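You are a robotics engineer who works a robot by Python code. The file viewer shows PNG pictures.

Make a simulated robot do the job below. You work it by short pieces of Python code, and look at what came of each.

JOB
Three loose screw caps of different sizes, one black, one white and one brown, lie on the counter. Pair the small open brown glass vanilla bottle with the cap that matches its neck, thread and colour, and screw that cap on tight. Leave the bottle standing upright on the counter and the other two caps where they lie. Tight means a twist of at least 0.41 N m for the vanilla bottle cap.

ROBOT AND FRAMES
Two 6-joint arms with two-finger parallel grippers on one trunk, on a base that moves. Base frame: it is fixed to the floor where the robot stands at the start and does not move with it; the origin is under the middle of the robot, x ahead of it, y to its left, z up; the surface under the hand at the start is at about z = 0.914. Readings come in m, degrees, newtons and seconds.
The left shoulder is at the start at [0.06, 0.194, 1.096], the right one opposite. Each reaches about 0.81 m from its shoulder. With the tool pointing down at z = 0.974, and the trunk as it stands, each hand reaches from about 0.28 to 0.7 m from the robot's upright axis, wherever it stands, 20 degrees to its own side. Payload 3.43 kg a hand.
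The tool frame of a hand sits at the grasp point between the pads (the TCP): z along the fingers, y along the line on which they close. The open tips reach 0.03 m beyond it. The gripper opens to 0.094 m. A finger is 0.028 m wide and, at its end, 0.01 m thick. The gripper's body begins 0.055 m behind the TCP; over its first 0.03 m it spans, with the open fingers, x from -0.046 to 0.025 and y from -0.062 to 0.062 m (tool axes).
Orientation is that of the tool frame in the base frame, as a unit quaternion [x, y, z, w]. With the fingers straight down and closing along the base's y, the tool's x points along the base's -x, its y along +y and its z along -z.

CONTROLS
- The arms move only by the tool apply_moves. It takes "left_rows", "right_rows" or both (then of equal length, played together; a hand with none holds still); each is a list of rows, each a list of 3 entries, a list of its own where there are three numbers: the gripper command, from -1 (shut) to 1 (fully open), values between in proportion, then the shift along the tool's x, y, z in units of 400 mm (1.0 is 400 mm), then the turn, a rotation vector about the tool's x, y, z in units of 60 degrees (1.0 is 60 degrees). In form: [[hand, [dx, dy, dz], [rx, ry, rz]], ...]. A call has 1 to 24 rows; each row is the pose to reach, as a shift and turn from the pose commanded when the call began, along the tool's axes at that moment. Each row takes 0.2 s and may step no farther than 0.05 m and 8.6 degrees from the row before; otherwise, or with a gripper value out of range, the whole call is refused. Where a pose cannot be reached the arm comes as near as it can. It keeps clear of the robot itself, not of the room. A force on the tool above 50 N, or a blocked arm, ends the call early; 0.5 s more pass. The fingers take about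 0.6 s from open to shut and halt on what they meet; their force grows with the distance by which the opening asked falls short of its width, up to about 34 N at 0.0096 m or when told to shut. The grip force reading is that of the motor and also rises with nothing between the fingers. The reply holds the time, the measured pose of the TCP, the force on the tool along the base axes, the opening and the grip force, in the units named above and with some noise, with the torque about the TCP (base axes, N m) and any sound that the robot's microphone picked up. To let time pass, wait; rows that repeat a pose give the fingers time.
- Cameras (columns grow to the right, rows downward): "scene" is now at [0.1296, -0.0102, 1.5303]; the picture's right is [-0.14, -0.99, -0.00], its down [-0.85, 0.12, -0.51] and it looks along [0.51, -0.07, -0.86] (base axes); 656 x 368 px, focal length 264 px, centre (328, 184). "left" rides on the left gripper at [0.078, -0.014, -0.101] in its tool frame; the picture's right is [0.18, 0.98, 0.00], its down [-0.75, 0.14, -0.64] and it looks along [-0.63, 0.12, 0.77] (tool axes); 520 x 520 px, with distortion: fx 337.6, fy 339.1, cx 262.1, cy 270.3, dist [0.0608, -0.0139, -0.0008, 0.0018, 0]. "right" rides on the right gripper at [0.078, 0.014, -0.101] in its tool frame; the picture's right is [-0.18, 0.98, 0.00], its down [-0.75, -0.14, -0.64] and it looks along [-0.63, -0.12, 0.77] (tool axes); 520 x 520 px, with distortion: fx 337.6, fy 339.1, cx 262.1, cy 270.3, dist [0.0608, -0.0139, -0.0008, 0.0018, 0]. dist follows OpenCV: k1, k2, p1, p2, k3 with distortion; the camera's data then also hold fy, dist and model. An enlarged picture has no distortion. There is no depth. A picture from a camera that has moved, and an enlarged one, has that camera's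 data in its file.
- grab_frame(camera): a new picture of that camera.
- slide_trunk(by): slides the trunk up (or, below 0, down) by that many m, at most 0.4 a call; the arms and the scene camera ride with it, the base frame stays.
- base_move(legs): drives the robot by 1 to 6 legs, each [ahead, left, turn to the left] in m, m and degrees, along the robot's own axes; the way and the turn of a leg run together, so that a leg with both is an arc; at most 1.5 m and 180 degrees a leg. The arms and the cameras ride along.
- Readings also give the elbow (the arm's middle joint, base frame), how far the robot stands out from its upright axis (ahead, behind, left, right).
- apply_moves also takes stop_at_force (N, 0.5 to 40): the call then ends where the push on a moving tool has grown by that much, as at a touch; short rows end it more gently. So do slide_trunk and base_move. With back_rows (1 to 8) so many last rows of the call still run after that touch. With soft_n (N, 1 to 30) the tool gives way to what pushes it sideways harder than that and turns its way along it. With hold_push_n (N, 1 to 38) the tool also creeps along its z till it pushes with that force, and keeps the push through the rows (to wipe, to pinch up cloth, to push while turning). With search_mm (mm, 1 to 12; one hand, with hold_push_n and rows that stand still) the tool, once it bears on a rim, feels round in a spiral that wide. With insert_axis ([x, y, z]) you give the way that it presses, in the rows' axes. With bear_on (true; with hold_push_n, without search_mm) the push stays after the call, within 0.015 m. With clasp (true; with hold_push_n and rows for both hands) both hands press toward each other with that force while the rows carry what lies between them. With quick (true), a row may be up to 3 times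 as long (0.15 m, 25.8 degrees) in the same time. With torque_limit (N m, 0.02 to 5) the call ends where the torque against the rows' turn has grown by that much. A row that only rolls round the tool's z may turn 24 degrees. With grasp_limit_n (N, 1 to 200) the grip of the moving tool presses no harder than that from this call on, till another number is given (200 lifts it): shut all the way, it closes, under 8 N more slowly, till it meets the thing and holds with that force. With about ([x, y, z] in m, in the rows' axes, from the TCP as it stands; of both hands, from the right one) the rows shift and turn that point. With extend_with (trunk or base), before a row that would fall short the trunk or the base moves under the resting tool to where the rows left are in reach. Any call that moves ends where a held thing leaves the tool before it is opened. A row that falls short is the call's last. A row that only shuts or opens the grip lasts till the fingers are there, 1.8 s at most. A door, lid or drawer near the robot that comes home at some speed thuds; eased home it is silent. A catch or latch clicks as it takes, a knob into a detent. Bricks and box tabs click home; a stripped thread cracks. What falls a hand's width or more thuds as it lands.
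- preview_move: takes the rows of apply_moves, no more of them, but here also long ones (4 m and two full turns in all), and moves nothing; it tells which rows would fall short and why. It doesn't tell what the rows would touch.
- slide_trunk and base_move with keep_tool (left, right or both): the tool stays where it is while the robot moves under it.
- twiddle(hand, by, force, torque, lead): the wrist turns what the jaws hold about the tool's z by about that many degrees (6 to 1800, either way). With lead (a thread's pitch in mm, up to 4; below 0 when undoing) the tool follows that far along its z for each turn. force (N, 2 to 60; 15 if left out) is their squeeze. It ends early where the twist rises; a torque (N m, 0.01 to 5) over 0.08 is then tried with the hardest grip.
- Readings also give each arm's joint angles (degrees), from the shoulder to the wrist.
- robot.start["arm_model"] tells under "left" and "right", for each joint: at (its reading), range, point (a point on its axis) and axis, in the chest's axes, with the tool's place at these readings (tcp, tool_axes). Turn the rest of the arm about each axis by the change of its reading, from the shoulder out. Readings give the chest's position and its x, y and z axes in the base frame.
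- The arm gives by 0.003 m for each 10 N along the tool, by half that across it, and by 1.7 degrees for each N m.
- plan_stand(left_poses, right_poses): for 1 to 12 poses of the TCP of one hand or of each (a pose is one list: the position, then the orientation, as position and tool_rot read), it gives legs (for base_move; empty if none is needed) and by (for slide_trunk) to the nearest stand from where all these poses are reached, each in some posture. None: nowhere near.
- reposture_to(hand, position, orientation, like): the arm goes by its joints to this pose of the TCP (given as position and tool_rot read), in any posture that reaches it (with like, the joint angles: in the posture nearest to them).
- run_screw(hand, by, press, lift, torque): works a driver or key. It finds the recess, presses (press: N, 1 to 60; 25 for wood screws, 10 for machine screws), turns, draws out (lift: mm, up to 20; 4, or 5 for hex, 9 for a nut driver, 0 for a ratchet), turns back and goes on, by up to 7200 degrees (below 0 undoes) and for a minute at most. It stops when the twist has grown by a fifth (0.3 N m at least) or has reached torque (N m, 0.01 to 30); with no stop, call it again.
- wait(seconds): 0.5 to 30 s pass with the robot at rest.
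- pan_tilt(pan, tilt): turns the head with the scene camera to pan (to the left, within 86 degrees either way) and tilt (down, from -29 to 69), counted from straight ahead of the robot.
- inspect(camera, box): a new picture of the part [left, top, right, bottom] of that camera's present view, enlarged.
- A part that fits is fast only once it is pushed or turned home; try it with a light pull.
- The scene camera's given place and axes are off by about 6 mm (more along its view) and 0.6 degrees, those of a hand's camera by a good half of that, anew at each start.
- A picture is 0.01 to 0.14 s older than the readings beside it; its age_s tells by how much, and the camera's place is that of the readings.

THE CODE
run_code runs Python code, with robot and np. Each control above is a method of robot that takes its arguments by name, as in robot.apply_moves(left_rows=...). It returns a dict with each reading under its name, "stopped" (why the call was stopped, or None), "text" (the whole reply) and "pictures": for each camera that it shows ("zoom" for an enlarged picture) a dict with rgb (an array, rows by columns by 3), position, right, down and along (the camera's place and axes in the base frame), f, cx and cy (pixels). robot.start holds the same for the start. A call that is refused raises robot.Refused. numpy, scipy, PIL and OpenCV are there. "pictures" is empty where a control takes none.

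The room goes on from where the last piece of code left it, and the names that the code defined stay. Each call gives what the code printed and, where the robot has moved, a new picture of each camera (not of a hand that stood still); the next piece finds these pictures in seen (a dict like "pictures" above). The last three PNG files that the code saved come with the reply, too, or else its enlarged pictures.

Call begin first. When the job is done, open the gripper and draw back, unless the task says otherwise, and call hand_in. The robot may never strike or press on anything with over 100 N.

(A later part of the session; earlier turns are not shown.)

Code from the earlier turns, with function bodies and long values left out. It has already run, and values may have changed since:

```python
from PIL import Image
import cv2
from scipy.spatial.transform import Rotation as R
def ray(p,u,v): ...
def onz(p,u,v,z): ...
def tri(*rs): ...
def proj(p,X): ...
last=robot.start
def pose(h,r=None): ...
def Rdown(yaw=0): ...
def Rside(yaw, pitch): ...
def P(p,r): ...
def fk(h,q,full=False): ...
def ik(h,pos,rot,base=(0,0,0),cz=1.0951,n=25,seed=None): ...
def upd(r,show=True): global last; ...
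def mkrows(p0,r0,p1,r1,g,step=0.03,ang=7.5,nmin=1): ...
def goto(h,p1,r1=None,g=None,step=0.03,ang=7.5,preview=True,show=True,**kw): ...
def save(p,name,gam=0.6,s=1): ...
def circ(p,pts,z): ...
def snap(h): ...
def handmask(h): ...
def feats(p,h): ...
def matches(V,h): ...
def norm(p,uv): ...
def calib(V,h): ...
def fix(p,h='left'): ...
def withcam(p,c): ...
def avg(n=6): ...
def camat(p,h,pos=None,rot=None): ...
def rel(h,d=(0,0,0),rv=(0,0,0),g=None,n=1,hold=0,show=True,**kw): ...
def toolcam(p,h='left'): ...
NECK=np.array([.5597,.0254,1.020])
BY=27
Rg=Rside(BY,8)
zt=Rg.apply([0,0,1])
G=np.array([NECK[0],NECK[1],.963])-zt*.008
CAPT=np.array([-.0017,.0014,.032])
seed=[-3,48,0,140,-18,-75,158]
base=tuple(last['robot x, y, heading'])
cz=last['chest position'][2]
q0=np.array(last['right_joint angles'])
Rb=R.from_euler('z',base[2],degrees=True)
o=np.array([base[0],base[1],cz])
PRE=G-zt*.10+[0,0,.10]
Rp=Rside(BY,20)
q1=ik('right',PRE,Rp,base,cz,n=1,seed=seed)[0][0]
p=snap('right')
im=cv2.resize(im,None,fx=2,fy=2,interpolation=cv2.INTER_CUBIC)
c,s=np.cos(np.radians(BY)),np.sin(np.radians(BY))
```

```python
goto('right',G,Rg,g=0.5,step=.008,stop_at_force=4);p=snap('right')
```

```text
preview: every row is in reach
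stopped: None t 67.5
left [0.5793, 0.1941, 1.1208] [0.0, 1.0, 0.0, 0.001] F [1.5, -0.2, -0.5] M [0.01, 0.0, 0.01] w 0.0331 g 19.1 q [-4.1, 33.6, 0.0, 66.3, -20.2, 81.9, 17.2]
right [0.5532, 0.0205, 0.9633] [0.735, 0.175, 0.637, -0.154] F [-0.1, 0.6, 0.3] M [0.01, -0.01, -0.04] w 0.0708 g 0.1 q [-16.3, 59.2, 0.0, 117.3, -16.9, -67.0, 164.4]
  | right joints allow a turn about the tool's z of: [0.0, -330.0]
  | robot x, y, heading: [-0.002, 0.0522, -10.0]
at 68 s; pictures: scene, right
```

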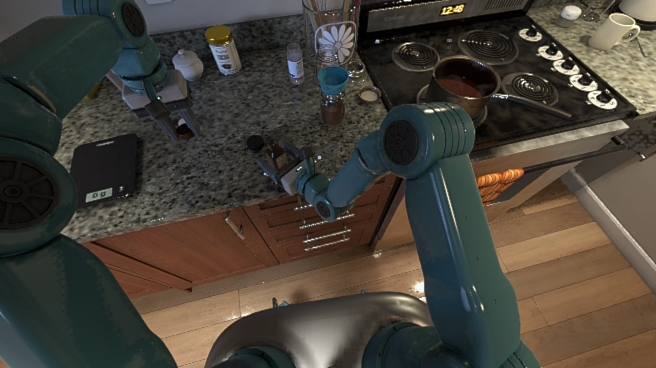

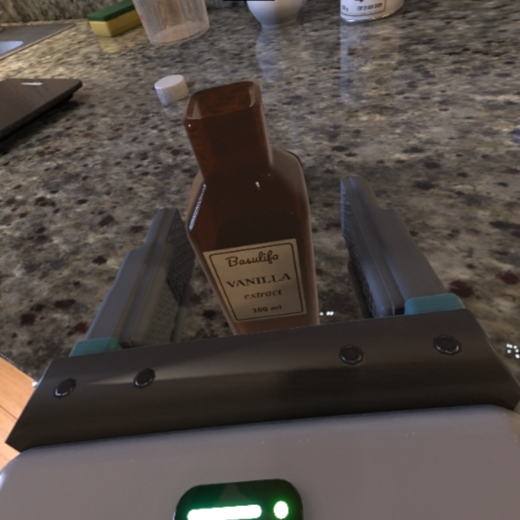

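```python
t=toolcam(p,'right')
def onplane(pp,u,v,n,d):
    o,r=ray(pp,u,v);n=np.array(n);return o+r*(d-n@o)/(n@r)
print('tips',onz(t,178,209,.03),onz(t,341,181,.03))
for uv in [(203,251),(296,238),(235,321),(309,313)]:
    print(onplane(t,*uv,[-np.sin(np.radians(8)),0,np.cos(np.radians(8))],.008-.0205))
rel('right',g=2*.052/.094-1,hold=3)
Zr=robot.inspect(camera='right',box=[130,70,400,340])['pictures']['zoom'];save(Zr,'zr.png',.6,1.5)
```

```text
tips [ 0.0111 -0.0362  0.03  ] [0.0112 0.0343 0.03  ]
[ 0.0153 -0.0179 -0.0105]
[ 0.0149  0.0132 -0.0105]
[-0.0157 -0.0141 -0.0148]
[-0.0163  0.014  -0.0149]
stopped: None t 69.2
left [0.5792, 0.194, 1.1208] [0.0, 1.0, 0.0, 0.001] F [0.2, -0.1, 0.1] M [-0.01, 0.04, -0.01] w 0.0331 g 18.7 q [-4.1, 33.6, 0.0, 66.3, -20.2, 81.9, 17.2]
right [0.5529, 0.0201, 0.9633] [0.735, 0.175, 0.637, -0.154] F [-0.2, 0.4, 1.0] M [0.05, -0.01, 0.0] w 0.0518 g 0.0 q [-16.3, 59.1, 0.0, 117.4, -16.9, -67.0, 164.3]
  | right joints allow a turn about the tool's z of: [0.0, -330.0]
  | robot x, y, heading: [-0.002, 0.0522, -10.0]
at 69 s; pictures: scene, right, zr.png
```

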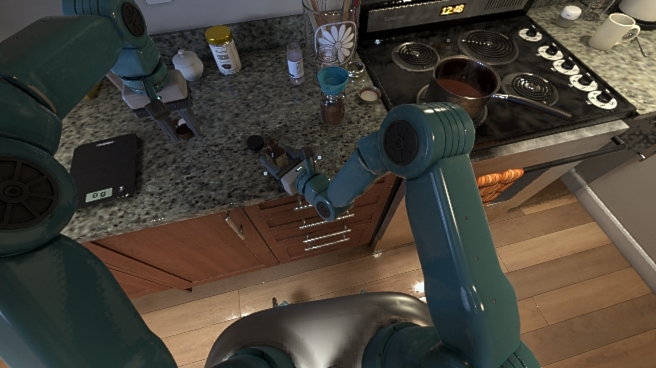

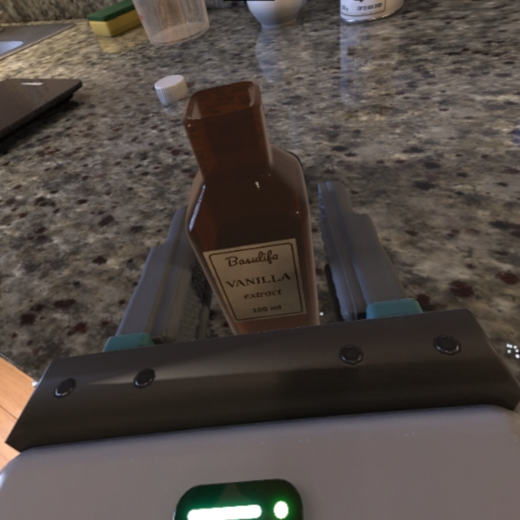

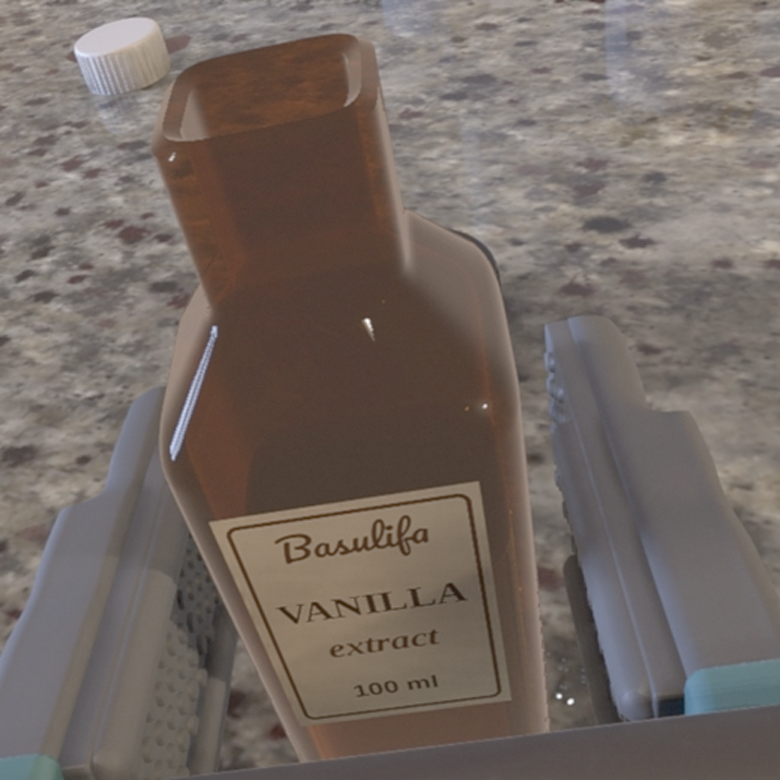

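```python
for uv in [(203,251),(296,238),(235,321),(309,313)]:
    print(onplane(t,*uv,[np.sin(np.radians(8)),0,np.cos(np.radians(8))],.008-.0205))
rel('right',g=-1,hold=3,grasp_limit_n=5)
rel('right',g=-1,hold=4,grasp_limit_n=200)
avg(3);print(last['right_force'],last['right_moment'],last['left_grip_width'],last['left_finger_force'])
Zr=robot.inspect(camera='right',box=[130,70,400,340])['pictures']['zoom'];save(Zr,'zr.png',.6,1.5)
```

```text
[ 0.0186 -0.0162 -0.0152]
[ 0.0181  0.0132 -0.0152]
[-0.0213 -0.0158 -0.0096]
[-0.0222  0.014  -0.0095]
stopped: None t 70.6
left [0.5792, 0.194, 1.1208] [0.0, 1.0, 0.0, 0.001] F [0.6, 1.4, -0.1] M [0.0, 0.0, -0.01] w 0.0331 g 19.3 q [-4.1, 33.6, 0.0, 66.3, -20.2, 81.9, 17.2]
right [0.5529, 0.0202, 0.9634] [0.735, 0.175, 0.637, -0.153] F [0.7, -0.8, 0.3] M [-0.05, -0.02, 0.0] w 0.0465 g 4.6 q [-16.3, 59.1, 0.0, 117.4, -16.9, -67.0, 164.3]
  | right joints allow a turn about the tool's z of: [0.0, -330.0]
  | robot x, y, heading: [-0.002, 0.0522, -10.0]
stopped: None t 71.7
left [0.5792, 0.194, 1.1208] [0.0, 1.0, 0.0, 0.001] F [-0.1, -0.4, -0.6] M [0.01, -0.01, -0.02] w 0.0331 g 18.8 q [-4.1, 33.6, 0.0, 66.3, -20.2, 81.9, 17.2]
right [0.5529, 0.0202, 0.9634] [0.735, 0.175, 0.637, -0.153] F [0.1, 0.4, -0.2] M [-0.06, 0.01, 0.01] w 0.0457 g 32.9 q [-16.3, 59.1, 0.0, 117.4, -16.9, -67.1, 164.2]
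  | right joints allow a turn about the tool's z of: [0.0, -330.0]
  | robot x, y, heading: [-0.002, 0.0522, -10.0]
[np.float64(-0.47), np.float64(0.13), np.float64(0.13)] [np.float64(-0.017), np.float64(-0.027), np.float64(-0.007)] 0.0331 19.2
at 73 s; pictures: scene, right, zr.png
```

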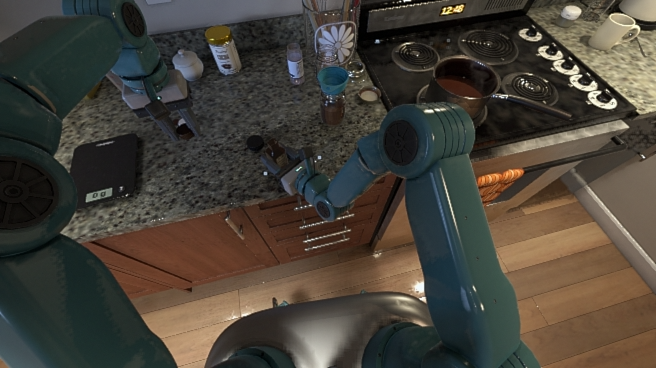

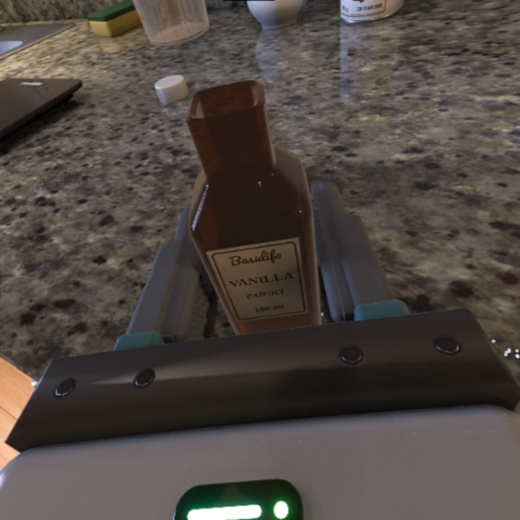

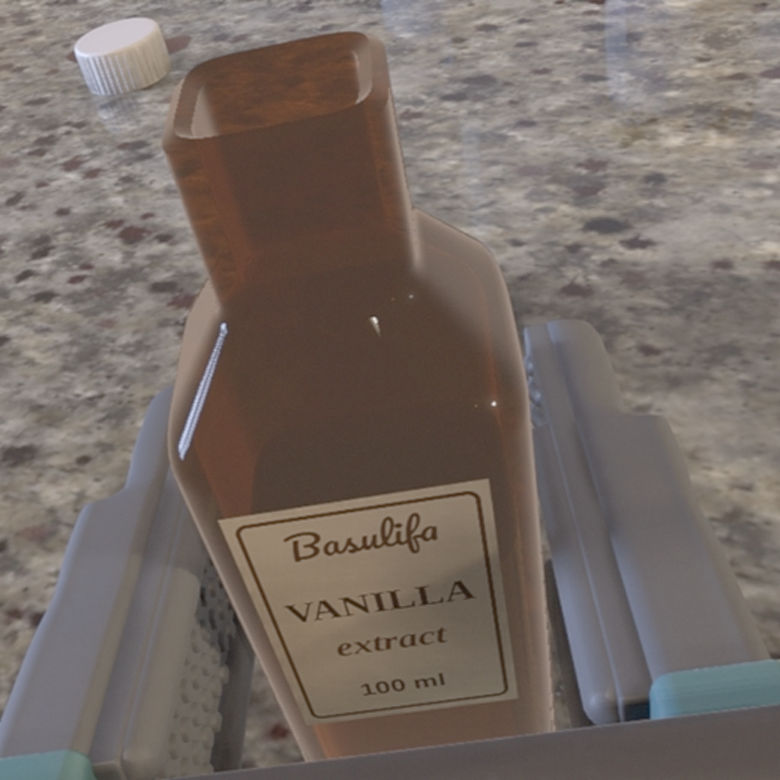

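```python
NV=[]
for yaw in (0,90):
    rr=Rdown(yaw)
    goto('left',np.array([.560,.0245,1.105])-rr.apply([.015,0,0]),rr,show=False);avg(2)
    print(last['stopped'],pose('left')[0],last['left_joint angles'])
    p=robot.grab_frame(camera='left')['pictures']['left']
    uv=proj(camat(p,'left'),NECK)[0];print(uv)
    z=robot.inspect(camera='left',box=[int(uv[0]-50),int(uv[1]-50),int(uv[0]+50),int(uv[1]+50)])['pictures']['zoom']
    NV.append((z,*pose('left')));save(z,'n%d.png'%yaw,.6,1.5)
```

```text
None [0.5754 0.0234 1.1061] [-20.1, 49.0, 0.0, 52.8, -18.9, 85.4, 32.8]
[267.3517 132.485 ]
None [0.5599 0.0396 1.1051] [-19.4, 43.6, 0.0, 62.2, -19.0, 81.4, 123.4]
[263.6266 135.961 ]
at 80 s; pictures: scene, left, n0.png, n90.png
```

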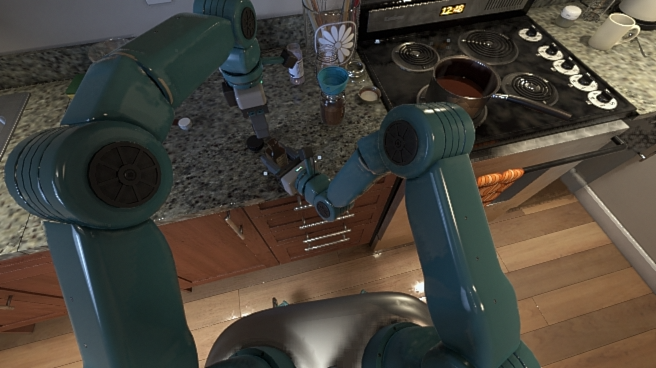

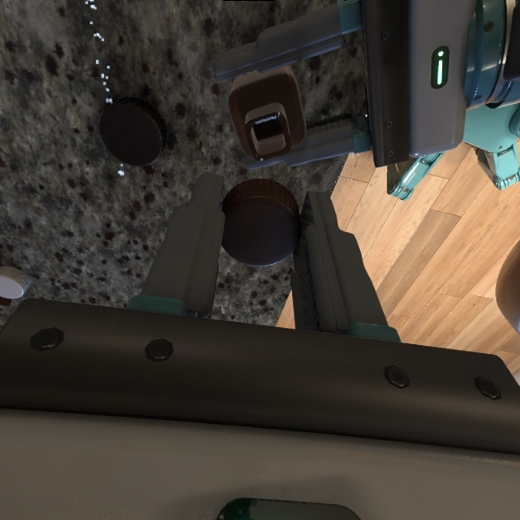

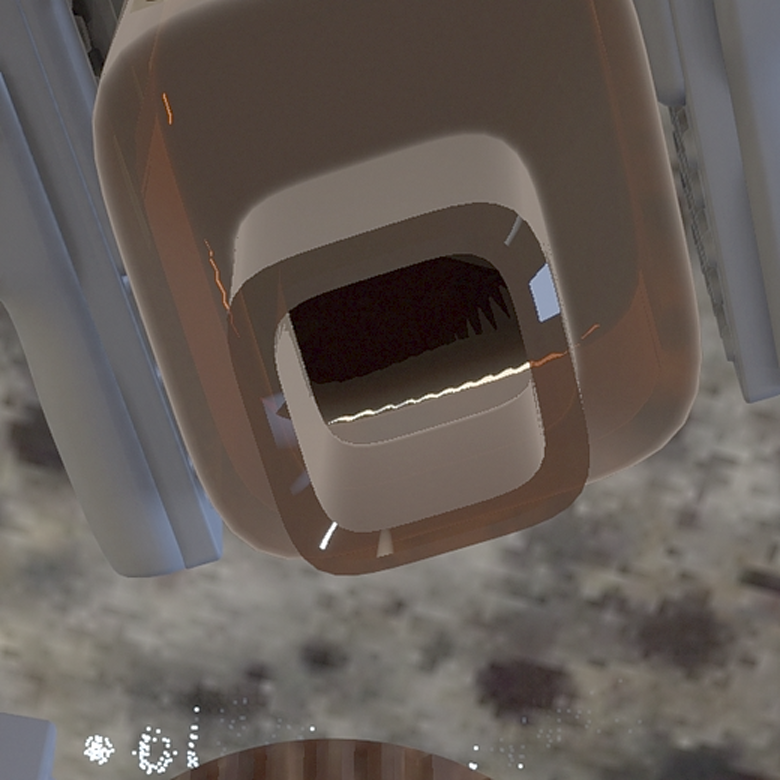

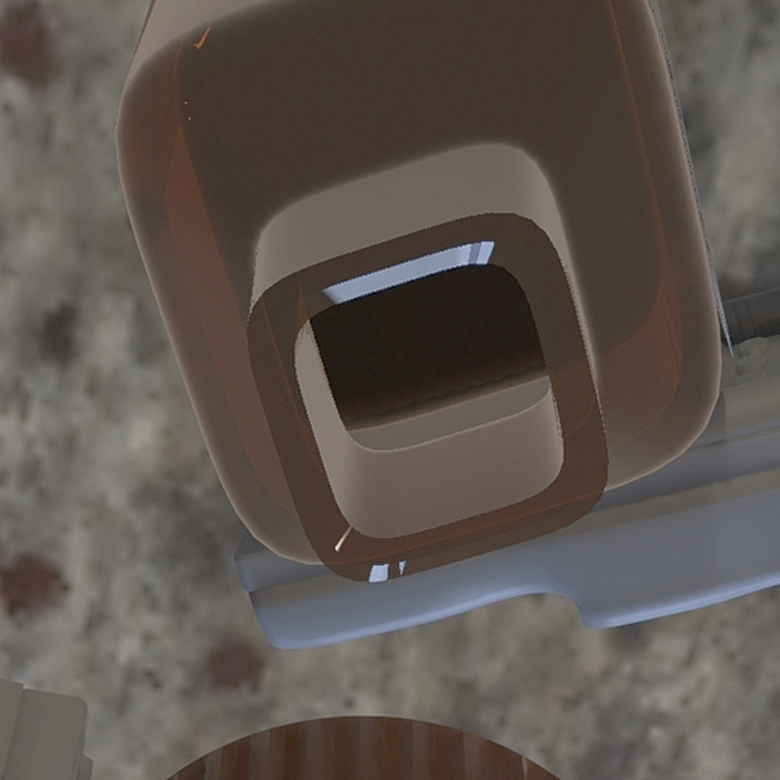

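```python
rim=[np.array([(365,232),(456,546),(258,432),(568,348)])/1.5,np.array([(385,241),(476,553),(277,440),(586,357)])/1.5]
rs=[]
for (z,pp,rr),pts in zip(NV,rim):
    c=camat(z,'left',pp,rr)
    X=np.array([onz(c,*uv,1.02) for uv in pts]);m=X.mean(0);print(m,np.linalg.norm(X[0]-X[1]),np.linalg.norm(X[2]-X[3]))
    d=m-c['position'];rs.append((c['position'],d/np.linalg.norm(d)))
print(tri(*rs))
zr=Zr
for z in (1.018,1.02,1.022): print(onz(zr,278/1.5,88/1.5,z))
print(tri(*rs,ray(zr,278/1.5,88/1.5)))
```

```text
[0.5597 0.0268 1.02  ] 0.022036675743701172 0.021914797891912145
[0.5571 0.0255 1.02  ] 0.022074549153437133 0.02192546241976944
(array([0.558 , 0.0255, 1.0232]), [0.001192009706441442, 0.001192009706441291])
[0.5613 0.0255 1.018 ]
[0.5568 0.0223 1.02  ]
[0.5524 0.0192 1.022 ]
(array([0.5588, 0.0255, 1.0194]), [0.0016423861000747471, 0.0016761296607257863, 0.001605194997211081])
at 80 s; pictures: none, as the robot has not moved
```

```python
rel('left',(.0158,.0014,.02),n=3,show=False)
rel('left',(0,0,.022),n=3,hold=1,stop_at_force=3)
avg(2);print(pose('left')[0],pose('left')[1].apply([0,0,1]))
pr=robot.grab_frame(camera='right')['pictures']['right']
Zr2=robot.inspect(camera='right',box=[120,0,320,200])['pictures']['zoom'];save(Zr2,'zr.png',.6,1.5)
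Zl2=robot.inspect(camera='left',box=[178,110,348,280])['pictures']['zoom'];save(Zl2,'zl.png',.55,1.5)
Zs=robot.inspect(camera='scene',box=[220,80,360,220])['pictures']['zoom'];save(Zs,'zs.png',.6,1.5)
```

```text
stopped: None t 82.2
left [0.5575, 0.0226, 1.0623] [-0.707, 0.707, -0.002, 0.001] F [0.7, -1.1, -0.9] M [0.0, 0.01, 0.0] w 0.0331 g 19.0 q [-19.5, 45.9, 0.0, 67.3, -19.6, 74.5, 126.0]
right [0.5528, 0.0202, 0.9634] [0.735, 0.175, 0.637, -0.153] F [0.5, 0.4, 0.4] M [-0.04, -0.01, 0.02] w 0.0457 g 32.8 q [-16.3, 59.1, 0.0, 117.4, -16.9, -67.1, 164.2]
  | left joints allow a turn about the tool's z of: [290.0, -40.0]
  | robot x, y, heading: [-0.002, 0.0522, -10.0]
[0.5575 0.0225 1.0625] [ 0.0042 -0.0014 -1.    ]
at 83 s; pictures: scene, left, zr.png, zl.png, zs.png
```

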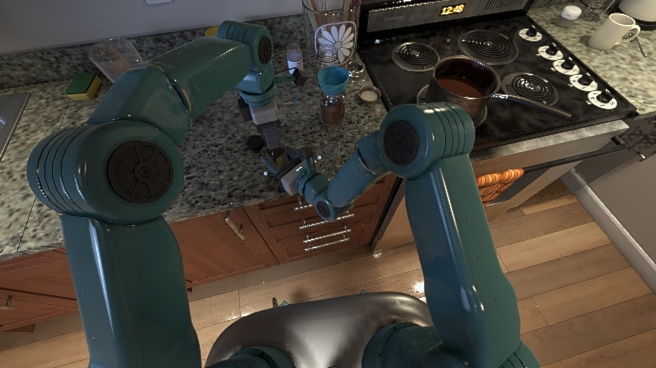

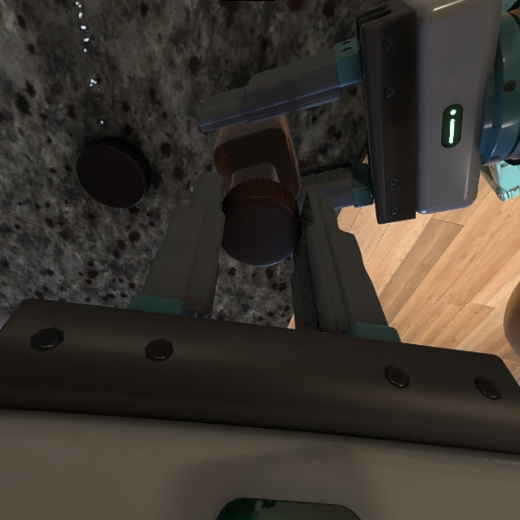

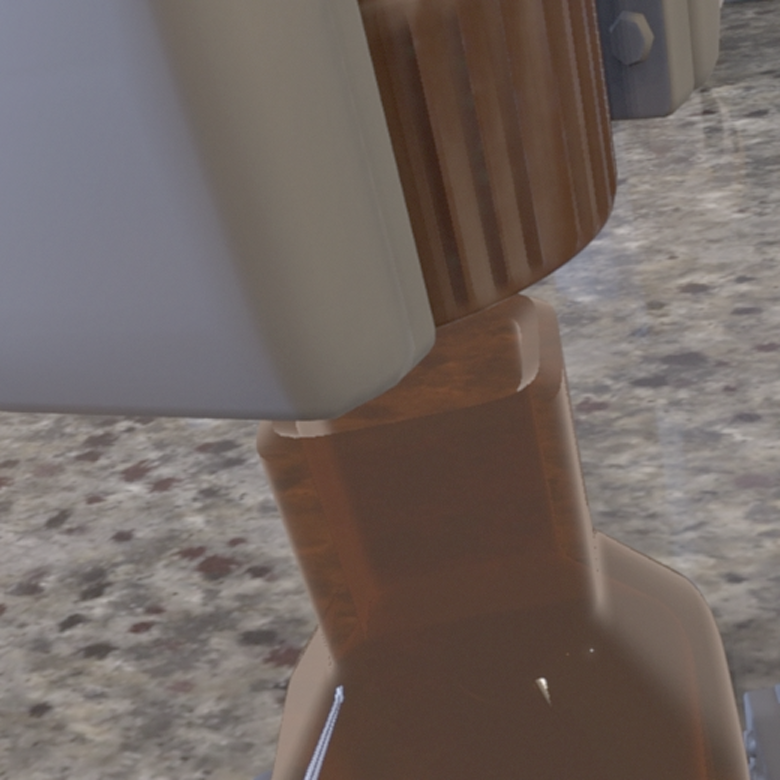

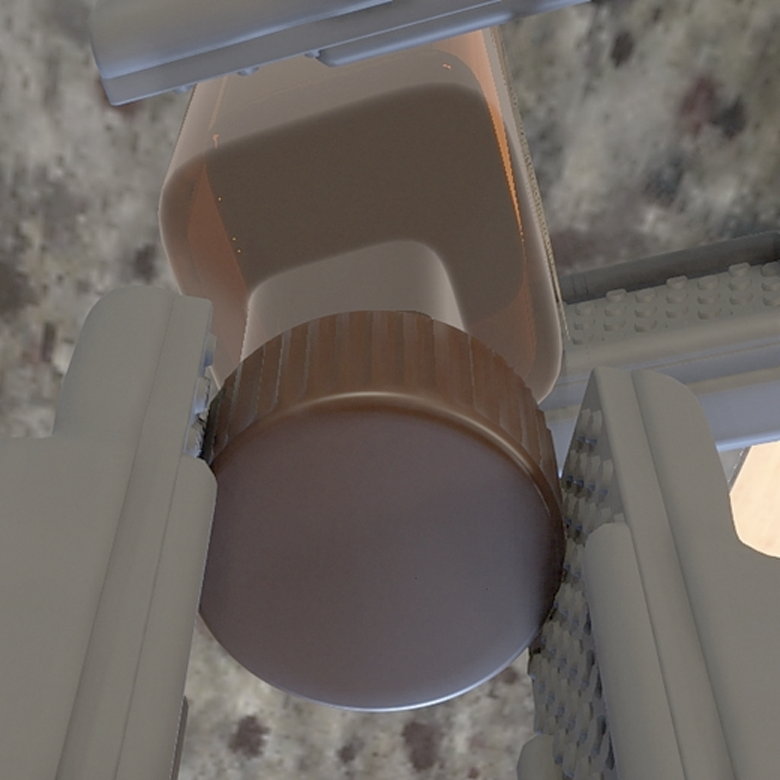

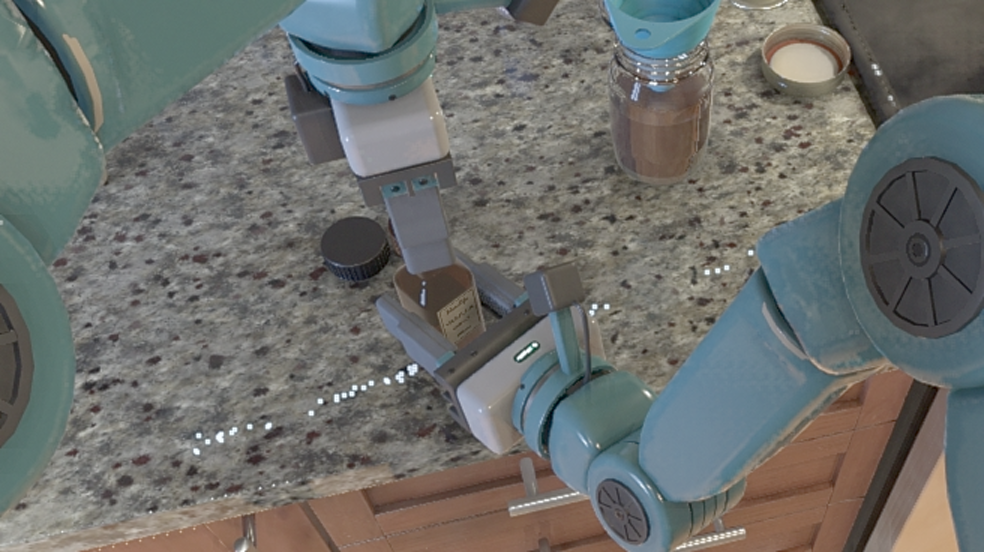

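```python
def sq(c,hw,z,yaw=BY,n=64,e=5.5):
    a=np.linspace(0,2*np.pi,n,endpoint=False);r=hw/(np.abs(np.cos(a))**e+np.abs(np.sin(a))**e)**(1/e)
    return np.c_[c[0]+r*np.cos(a+np.radians(yaw)),c[1]+r*np.sin(a+np.radians(yaw)),np.full(n,z)]
def over(p,curves,s=1.5,gam=.55):
    im=cv2.resize((255*(p['rgb']/255.)**gam).astype(np.uint8),None,fx=s,fy=s,interpolation=cv2.INTER_CUBIC)
    for X,col in curves:
        for u,v in (proj(p,X)+.5)*s-.5: cv2.circle(im,(int(round(u)),int(round(v))),1,col,-1)
    return im
pp,rr=pose('left');cc=pp+rr.apply(CAPT);print(cc)
a=over(camat(NV[1][0],'left',*NV[1][1:]),[(sq([.5571,.0255],.011,1.02),(0,255,0)),(sq([.5571,.0255],.011,1.0),(255,255,0))])
b=over(camat(Zl2,'left'),[(sq(cc,.011,1.02),(0,255,0)),(sq(cc,.011,1.0),(255,255,0)),(sq(cc,.017,cc[2],e=2),(0,255,255))])
Image.fromarray(np.hstack([a,b])).save('o.png')
```

```text
[0.5562 0.0242 1.0305]
at 83 s; pictures: o.png
```

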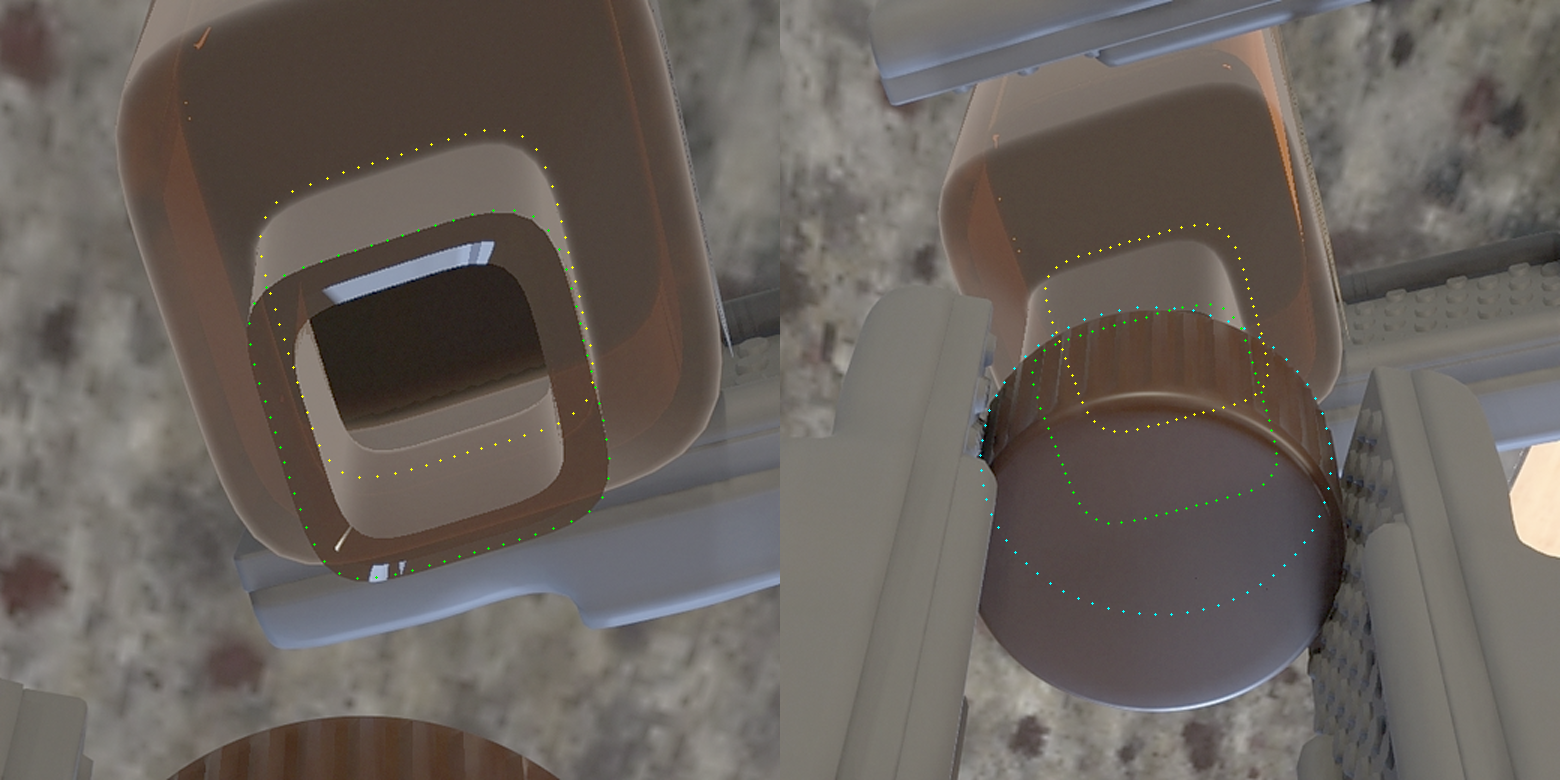

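```python
rel('left',(-.0007,-.0014,0),hold=1,show=False)
rel('left',(0,0,.024),n=16,stop_at_force=3)
avg(2);print(pose('left')[0],pose('left')[1].apply([0,0,1]),last['left_force'],last['right_force'])
def look():
    global Zr2,Zl2
    Zr2=robot.inspect(camera='right',box=[120,0,340,220])['pictures']['zoom'];save(Zr2,'zr.png',.6,1.25)
    Zl2=robot.inspect(camera='left',box=[178,110,348,280])['pictures']['zoom'];save(Zl2,'zl.png',.55,1.25)
look()
```

```text
stopped: stopped in row 15 (left hand): the force on the tool changed by as much as was asked; the commanded pose now lies on the row's line, as far along as the tool got t 87.1
left [0.5603, 0.0214, 1.0426] [-0.707, 0.707, -0.001, -0.001] F [0.1, -0.9, -0.5] M [-0.02, 0.04, 0.01] w 0.0331 g 19.0 q [-18.7, 47.1, 0.0, 68.6, -19.8, 72.0, 126.0]
right [0.5531, 0.0205, 0.9634] [0.734, 0.176, 0.638, -0.153] F [0.2, 0.8, 0.5] M [-0.03, -0.05, -0.03] w 0.0457 g 33.3 q [-16.3, 59.2, 0.0, 117.3, -16.8, -67.1, 164.2]
  | left joints allow a turn about the tool's z of: [290.0, -40.0]
  | robot x, y, heading: [-0.002, 0.0522, -10.0]
  | stopped in row 15 (left hand): the force on the tool changed by as much as was asked; the commanded pose now lies on the row's line, as far along as the tool got
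[0.5603 0.0214 1.0426] [ 0.     -0.0028 -1.    ] [np.float64(0.15), np.float64(-0.6), np.float64(0.35)] [np.float64(0.35), np.float64(0.45), np.float64(-0.1)]
at 88 s; pictures: scene, left, zr.png, zl.png
```

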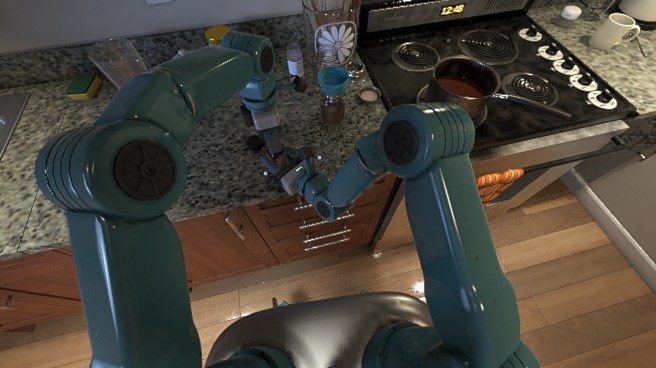

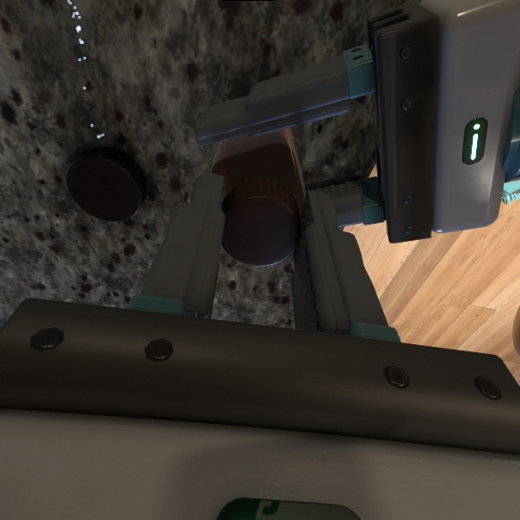

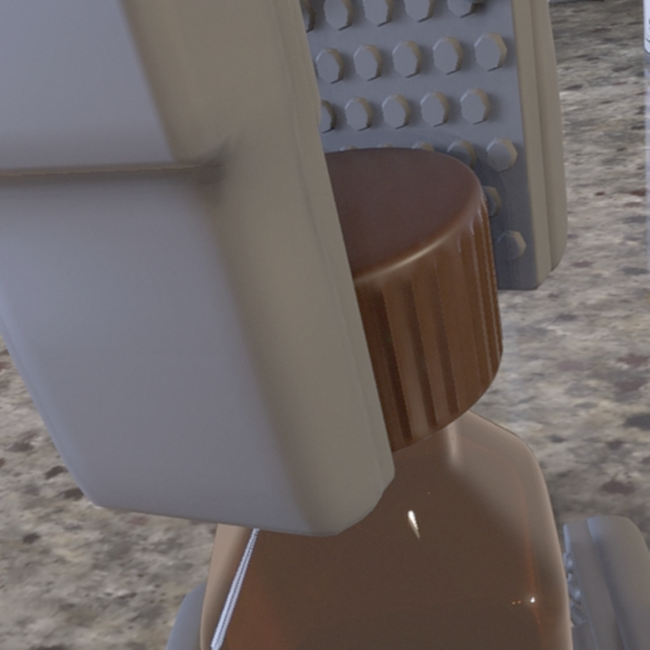

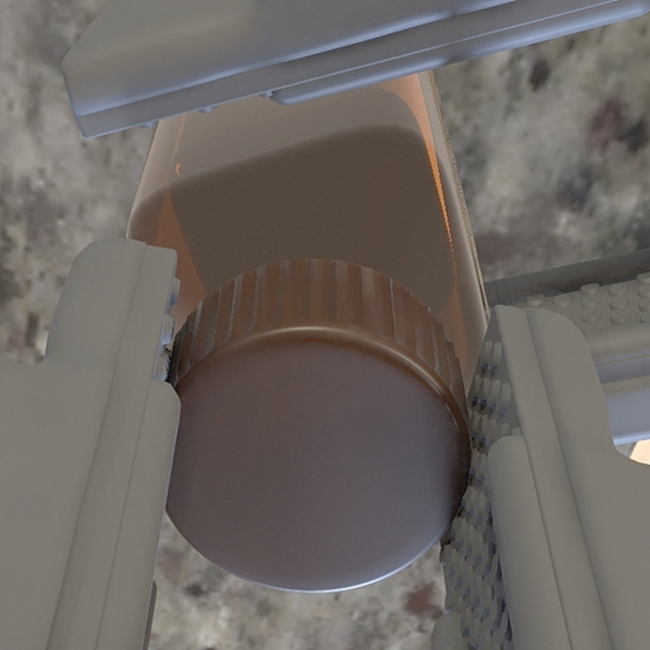

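```python
rel('left',g=-1,hold=3,grasp_limit_n=200,show=False)
print(last['left_grip_width'],last['left_finger_force'],last['left_force'])
AB=[-.0015,0,.03]
rel('left',rv=(0,0,90),n=15,hold_push_n=5,torque_limit=.2,about=AB)
avg(2);print(pose('left')[0],last['left_force'],last['left_moment'],last['right_force'],last['right_moment'])
look()
```

```text
0.0326 33.4 [0.3, -1.0, -0.9]
stopped: None t 92.4
left [0.5575, 0.0232, 1.0427] [-0.001, 1.0, 0.001, -0.002] F [-2.4, 0.2, 7.2] M [0.06, 0.08, 0.03] w 0.0326 g 33.4 q [-18.6, 46.9, 0.0, 69.2, -19.9, 71.8, 36.2]
right [0.5532, 0.0205, 0.9634] [0.734, 0.174, 0.638, -0.154] F [1.1, -0.9, -0.1] M [0.09, 0.01, 0.0] w 0.0457 g 32.9 q [-16.3, 59.3, 0.0, 117.2, -16.9, -67.0, 164.4]
  | left joints allow a turn about the tool's z of: [200.0, -130.0]
  | robot x, y, heading: [-0.002, 0.0522, -10.0]
[0.5575 0.0232 1.0427] [np.float64(-2.95), np.float64(1.8), np.float64(7.15)] [np.float64(0.035), np.float64(0.06), np.float64(0.035)] [np.float64(1.7), np.float64(-0.7), np.float64(-0.7)] [np.float64(0.09), np.float64(0.025), np.float64(-0.02)]
at 93 s; pictures: scene, left, zr.png, zl.png
```

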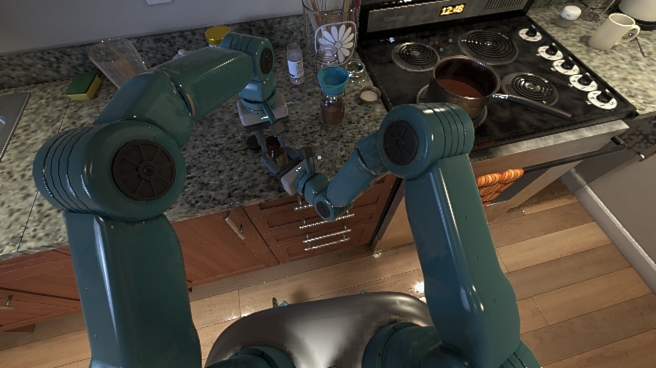

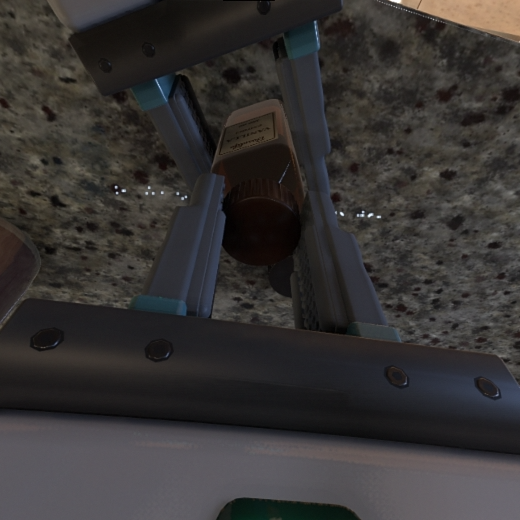

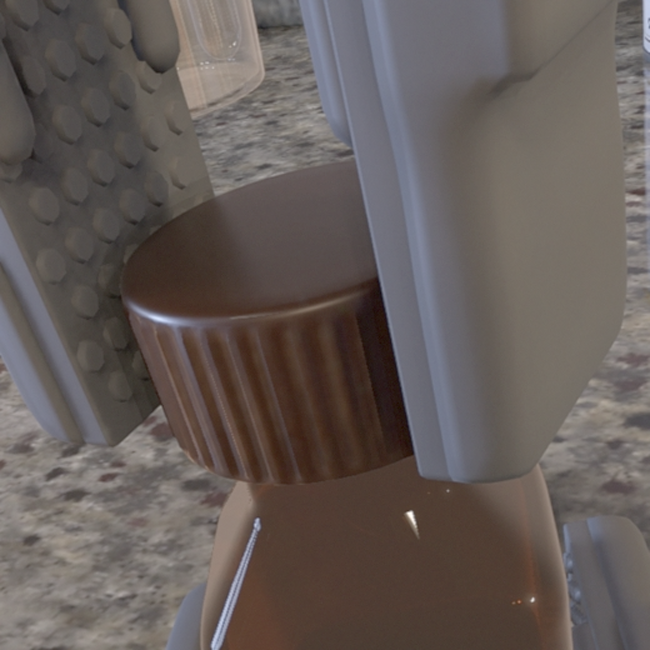

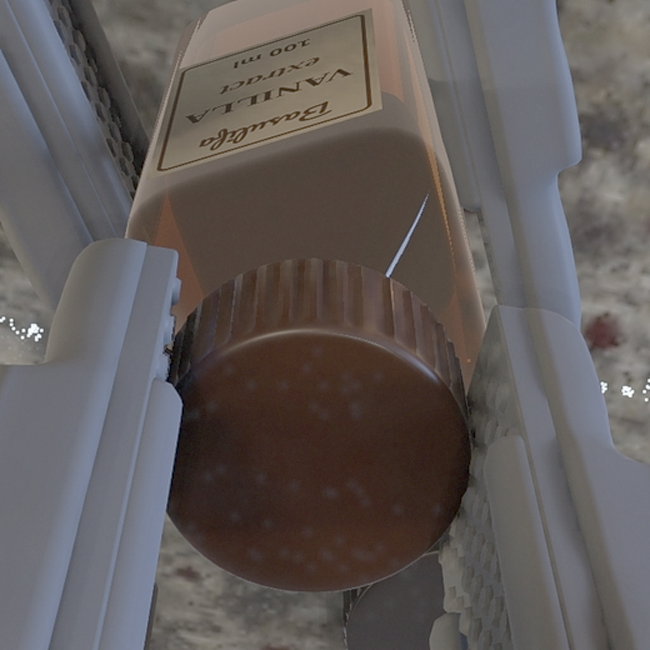

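```python
def st():
    avg(2);print('P',pose('left')[0],'q7',last['left_joint angles'][6],'FL',np.array(last['left_force']),'ML',np.array(last['left_moment']),'FR',np.array(last['right_force']),'MR',np.array(last['right_moment']))
def ease():
    f=np.array(last['left_force'],float);f[2]=0
    d=pose('left')[1].inv().apply(f)*.00018;d[2]=0
    rel('left',d,hold=1,show=False)
ease();st()
rel('left',rv=(0,0,90),n=15,hold_push_n=5,torque_limit=.2,about=AB);st()
look()
```

```text
P [0.5572 0.0234 1.0426] q7 36.3 FL [-1.05  0.3   4.25] ML [-0.015  0.025  0.025] FR [ 0.25 -0.4   0.85] MR [ 0.035 -0.04  -0.025]
stopped: None t 98.4
left [0.5593, 0.0264, 1.0414] [0.707, 0.707, -0.001, 0.002] F [1.2, 0.0, 4.1] M [-0.01, 0.03, 0.04] w 0.0326 g 33.1 q [-18.3, 46.5, 0.0, 70.0, -20.0, 71.0, -54.0]
right [0.5529, 0.0206, 0.9634] [0.734, 0.175, 0.639, -0.152] F [-0.9, 0.6, 0.5] M [0.01, -0.15, 0.0] w 0.0457 g 32.8 q [-16.3, 59.3, 0.0, 117.3, -16.8, -67.4, 164.1]
  | left joints allow a turn about the tool's z of: [110.0, -220.0]
  | robot x, y, heading: [-0.002, 0.0522, -10.0]
P [0.5593 0.0264 1.0414] q7 -54.0 FL [ 2.2  -0.75  3.65] ML [0.035 0.045 0.045] FR [-0.05  1.15 -0.2 ] MR [ 0.025 -0.14  -0.05 ]
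at 99 s; pictures: scene, left, zr.png, zl.png
```

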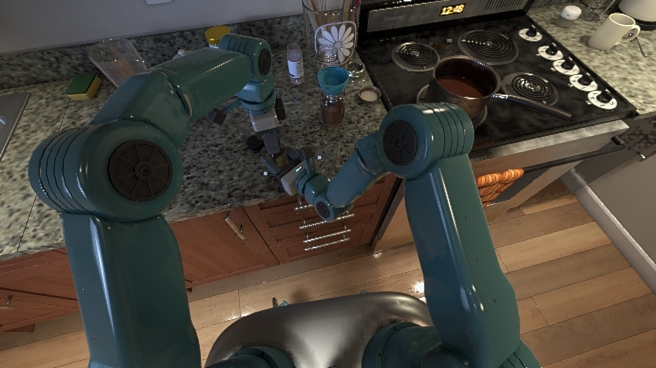

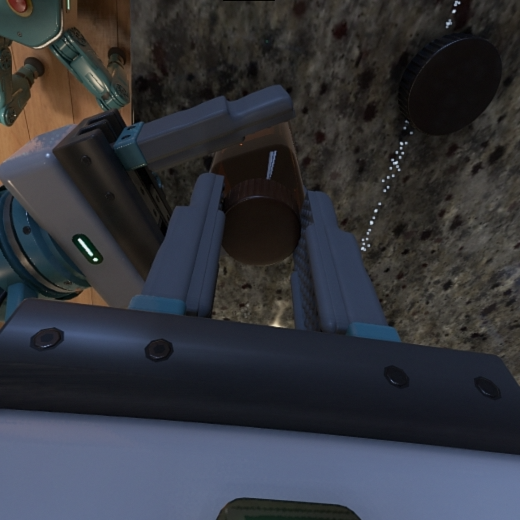

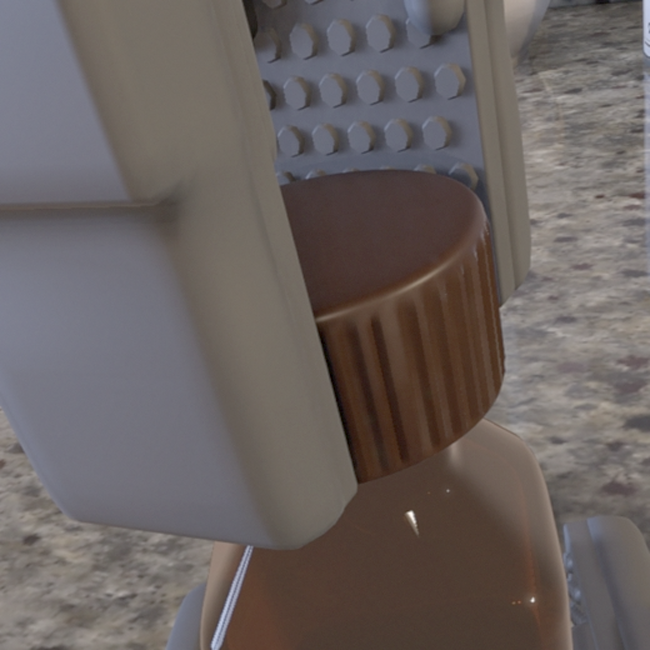

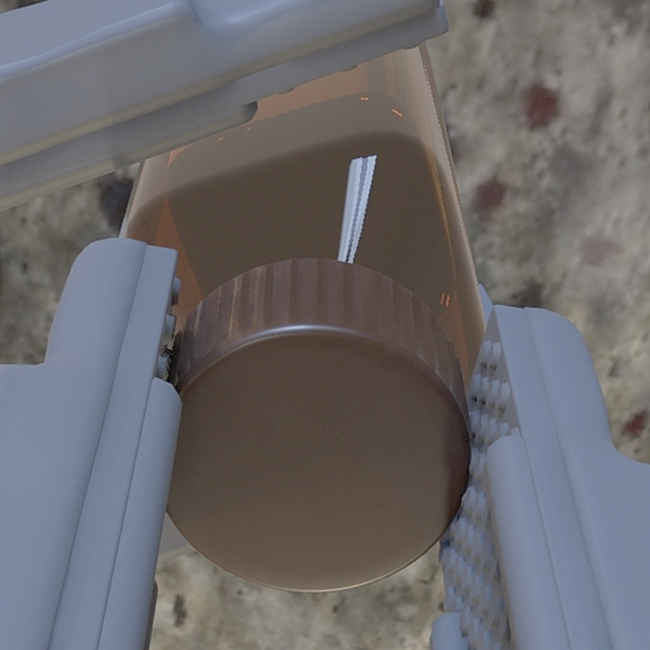

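```python
ease()
rel('left',rv=(0,0,100),n=22,hold_push_n=4,torque_limit=.2,about=AB);st()
look()
```

```text
stopped: stopped in row 17 (left hand): the torque grew by the amount asked; the commanded pose is now the measured one t 103.9
left [0.562, 0.0253, 1.0413] [0.986, 0.168, -0.001, 0.001] F [1.0, -0.5, -0.2] M [-0.03, -0.02, -0.22] w 0.0326 g 33.4 q [-18.2, 47.1, 0.0, 68.8, -19.9, 71.6, -124.8]
right [0.5528, 0.0207, 0.9634] [0.733, 0.176, 0.638, -0.153] F [-0.3, 0.8, 0.0] M [0.0, -0.05, 0.21] w 0.0457 g 32.8 q [-16.3, 59.2, 0.0, 117.4, -16.9, -67.3, 164.2]
  | left joints allow a turn about the tool's z of: [40.0, -290.0]
  | robot x, y, heading: [-0.002, 0.0522, -10.0]
  | stopped in row 17 (left hand): the torque grew by the amount asked; the commanded pose is now the measured one
P [0.5619 0.0254 1.0413] q7 -124.4 FL [-0.25 -0.1   0.2 ] ML [-0.01  -0.015 -0.295] FR [-0.05 -0.95 -0.1 ] MR [ 0.01  -0.015  0.305]
at 105 s; pictures: scene, left, zr.png, zl.png
```

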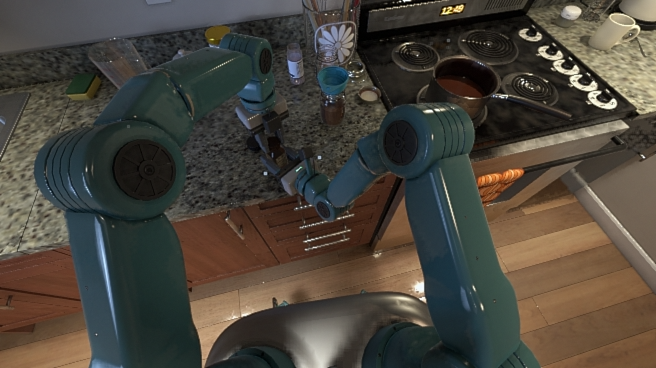

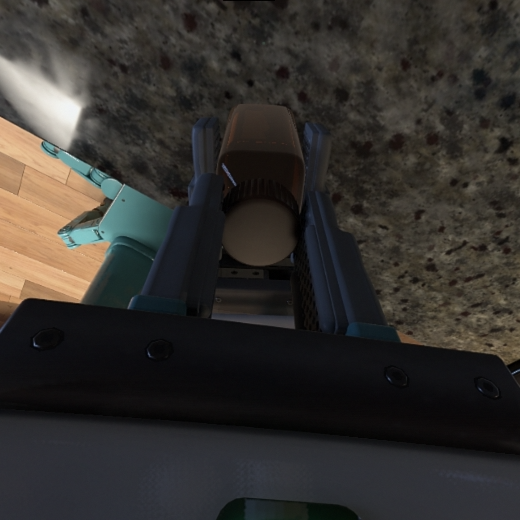

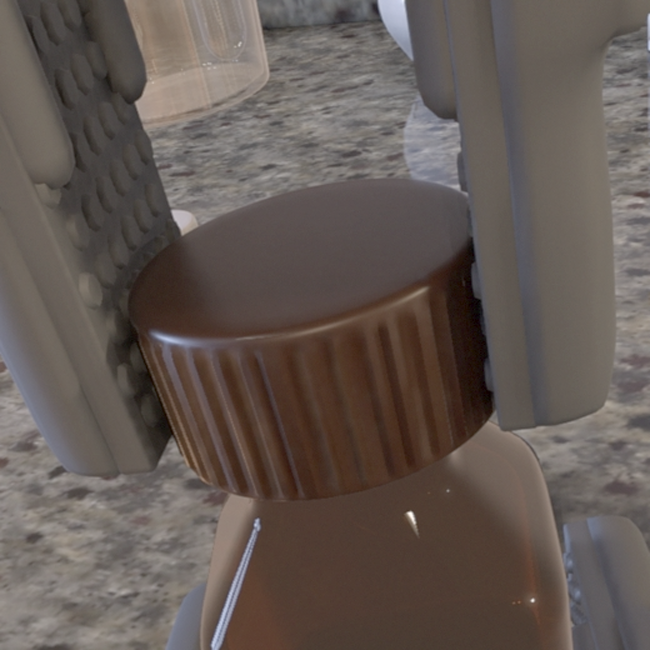

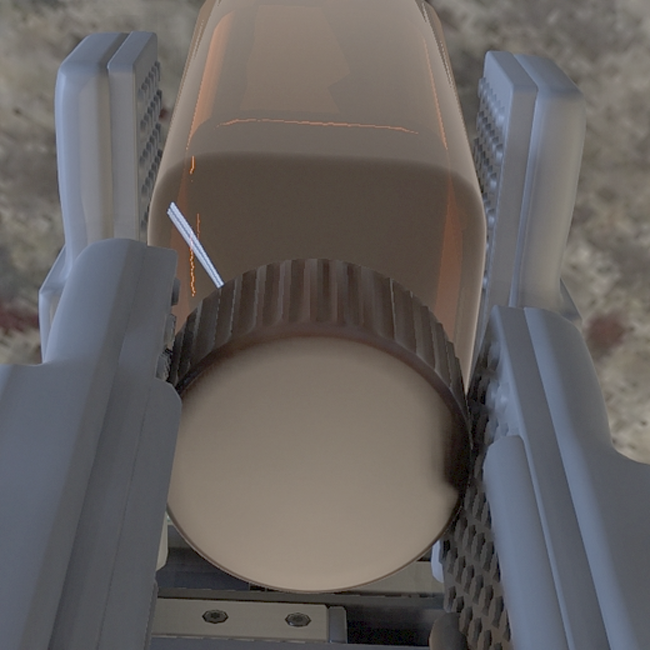

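```python
def tq(r): return r['left_moment'][2],-r['right_moment'][2]
tot=0
for k in range(14):
    r=rel('left',rv=(0,0,.7),hold=3,show=False,about=AB);tot+=.7
    r2=upd(robot.wait(seconds=.5),False)
    T=np.mean(tq(r)+tq(r2))
    print(round(tot,1),tq(r),tq(r2),'q7',r2['left_joint angles'][6],'F',r2['left_force'],r['stopped'],[l for l in (r['text']+'\n'+r2['text']).split('\n') if 'sound' in l or 'heard' in l or 'crack' in l])
    if T>.48 or r['stopped']: break
look()
```

```text
0.7 (-0.19, -0.21) (-0.22, -0.22) q7 -124.8 F [-2.4, 1.5, -0.2] None []
1.4 (-0.03, -0.01) (-0.03, -0.01) q7 -125.4 F [-0.6, 0.3, 0.2] None []
2.1 (0.29, 0.26) (0.24, 0.25) q7 -126.2 F [-0.2, 0.1, 0.3] None []
2.8 (0.34, 0.35) (0.33, 0.35) q7 -127.1 F [-0.9, 0.1, 0.8] None []
3.5 (0.34, 0.33) (0.35, 0.35) q7 -128.0 F [-0.3, -0.3, 0.0] None []
4.2 (0.37, 0.38) (0.36, 0.4) q7 -128.5 F [0.0, -0.3, -0.7] None []
4.9 (0.39, 0.38) (0.4, 0.38) q7 -129.3 F [-0.2, -0.5, -0.5] None []
5.6 (0.43, 0.42) (0.4, 0.38) q7 -130.0 F [-0.5, -0.3, 0.1] None []
6.3 (0.43, 0.46) (0.44, 0.43) q7 -130.7 F [0.0, -0.2, -0.5] None []
7.0 (0.48, 0.45) (0.43, 0.47) q7 -131.4 F [-1.0, -0.4, 0.3] None []
7.7 (0.46, 0.48) (0.52, 0.52) q7 -132.1 F [0.2, -0.8, 0.4] None []
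at 120 s; pictures: scene, left, zr.png, zl.png
```

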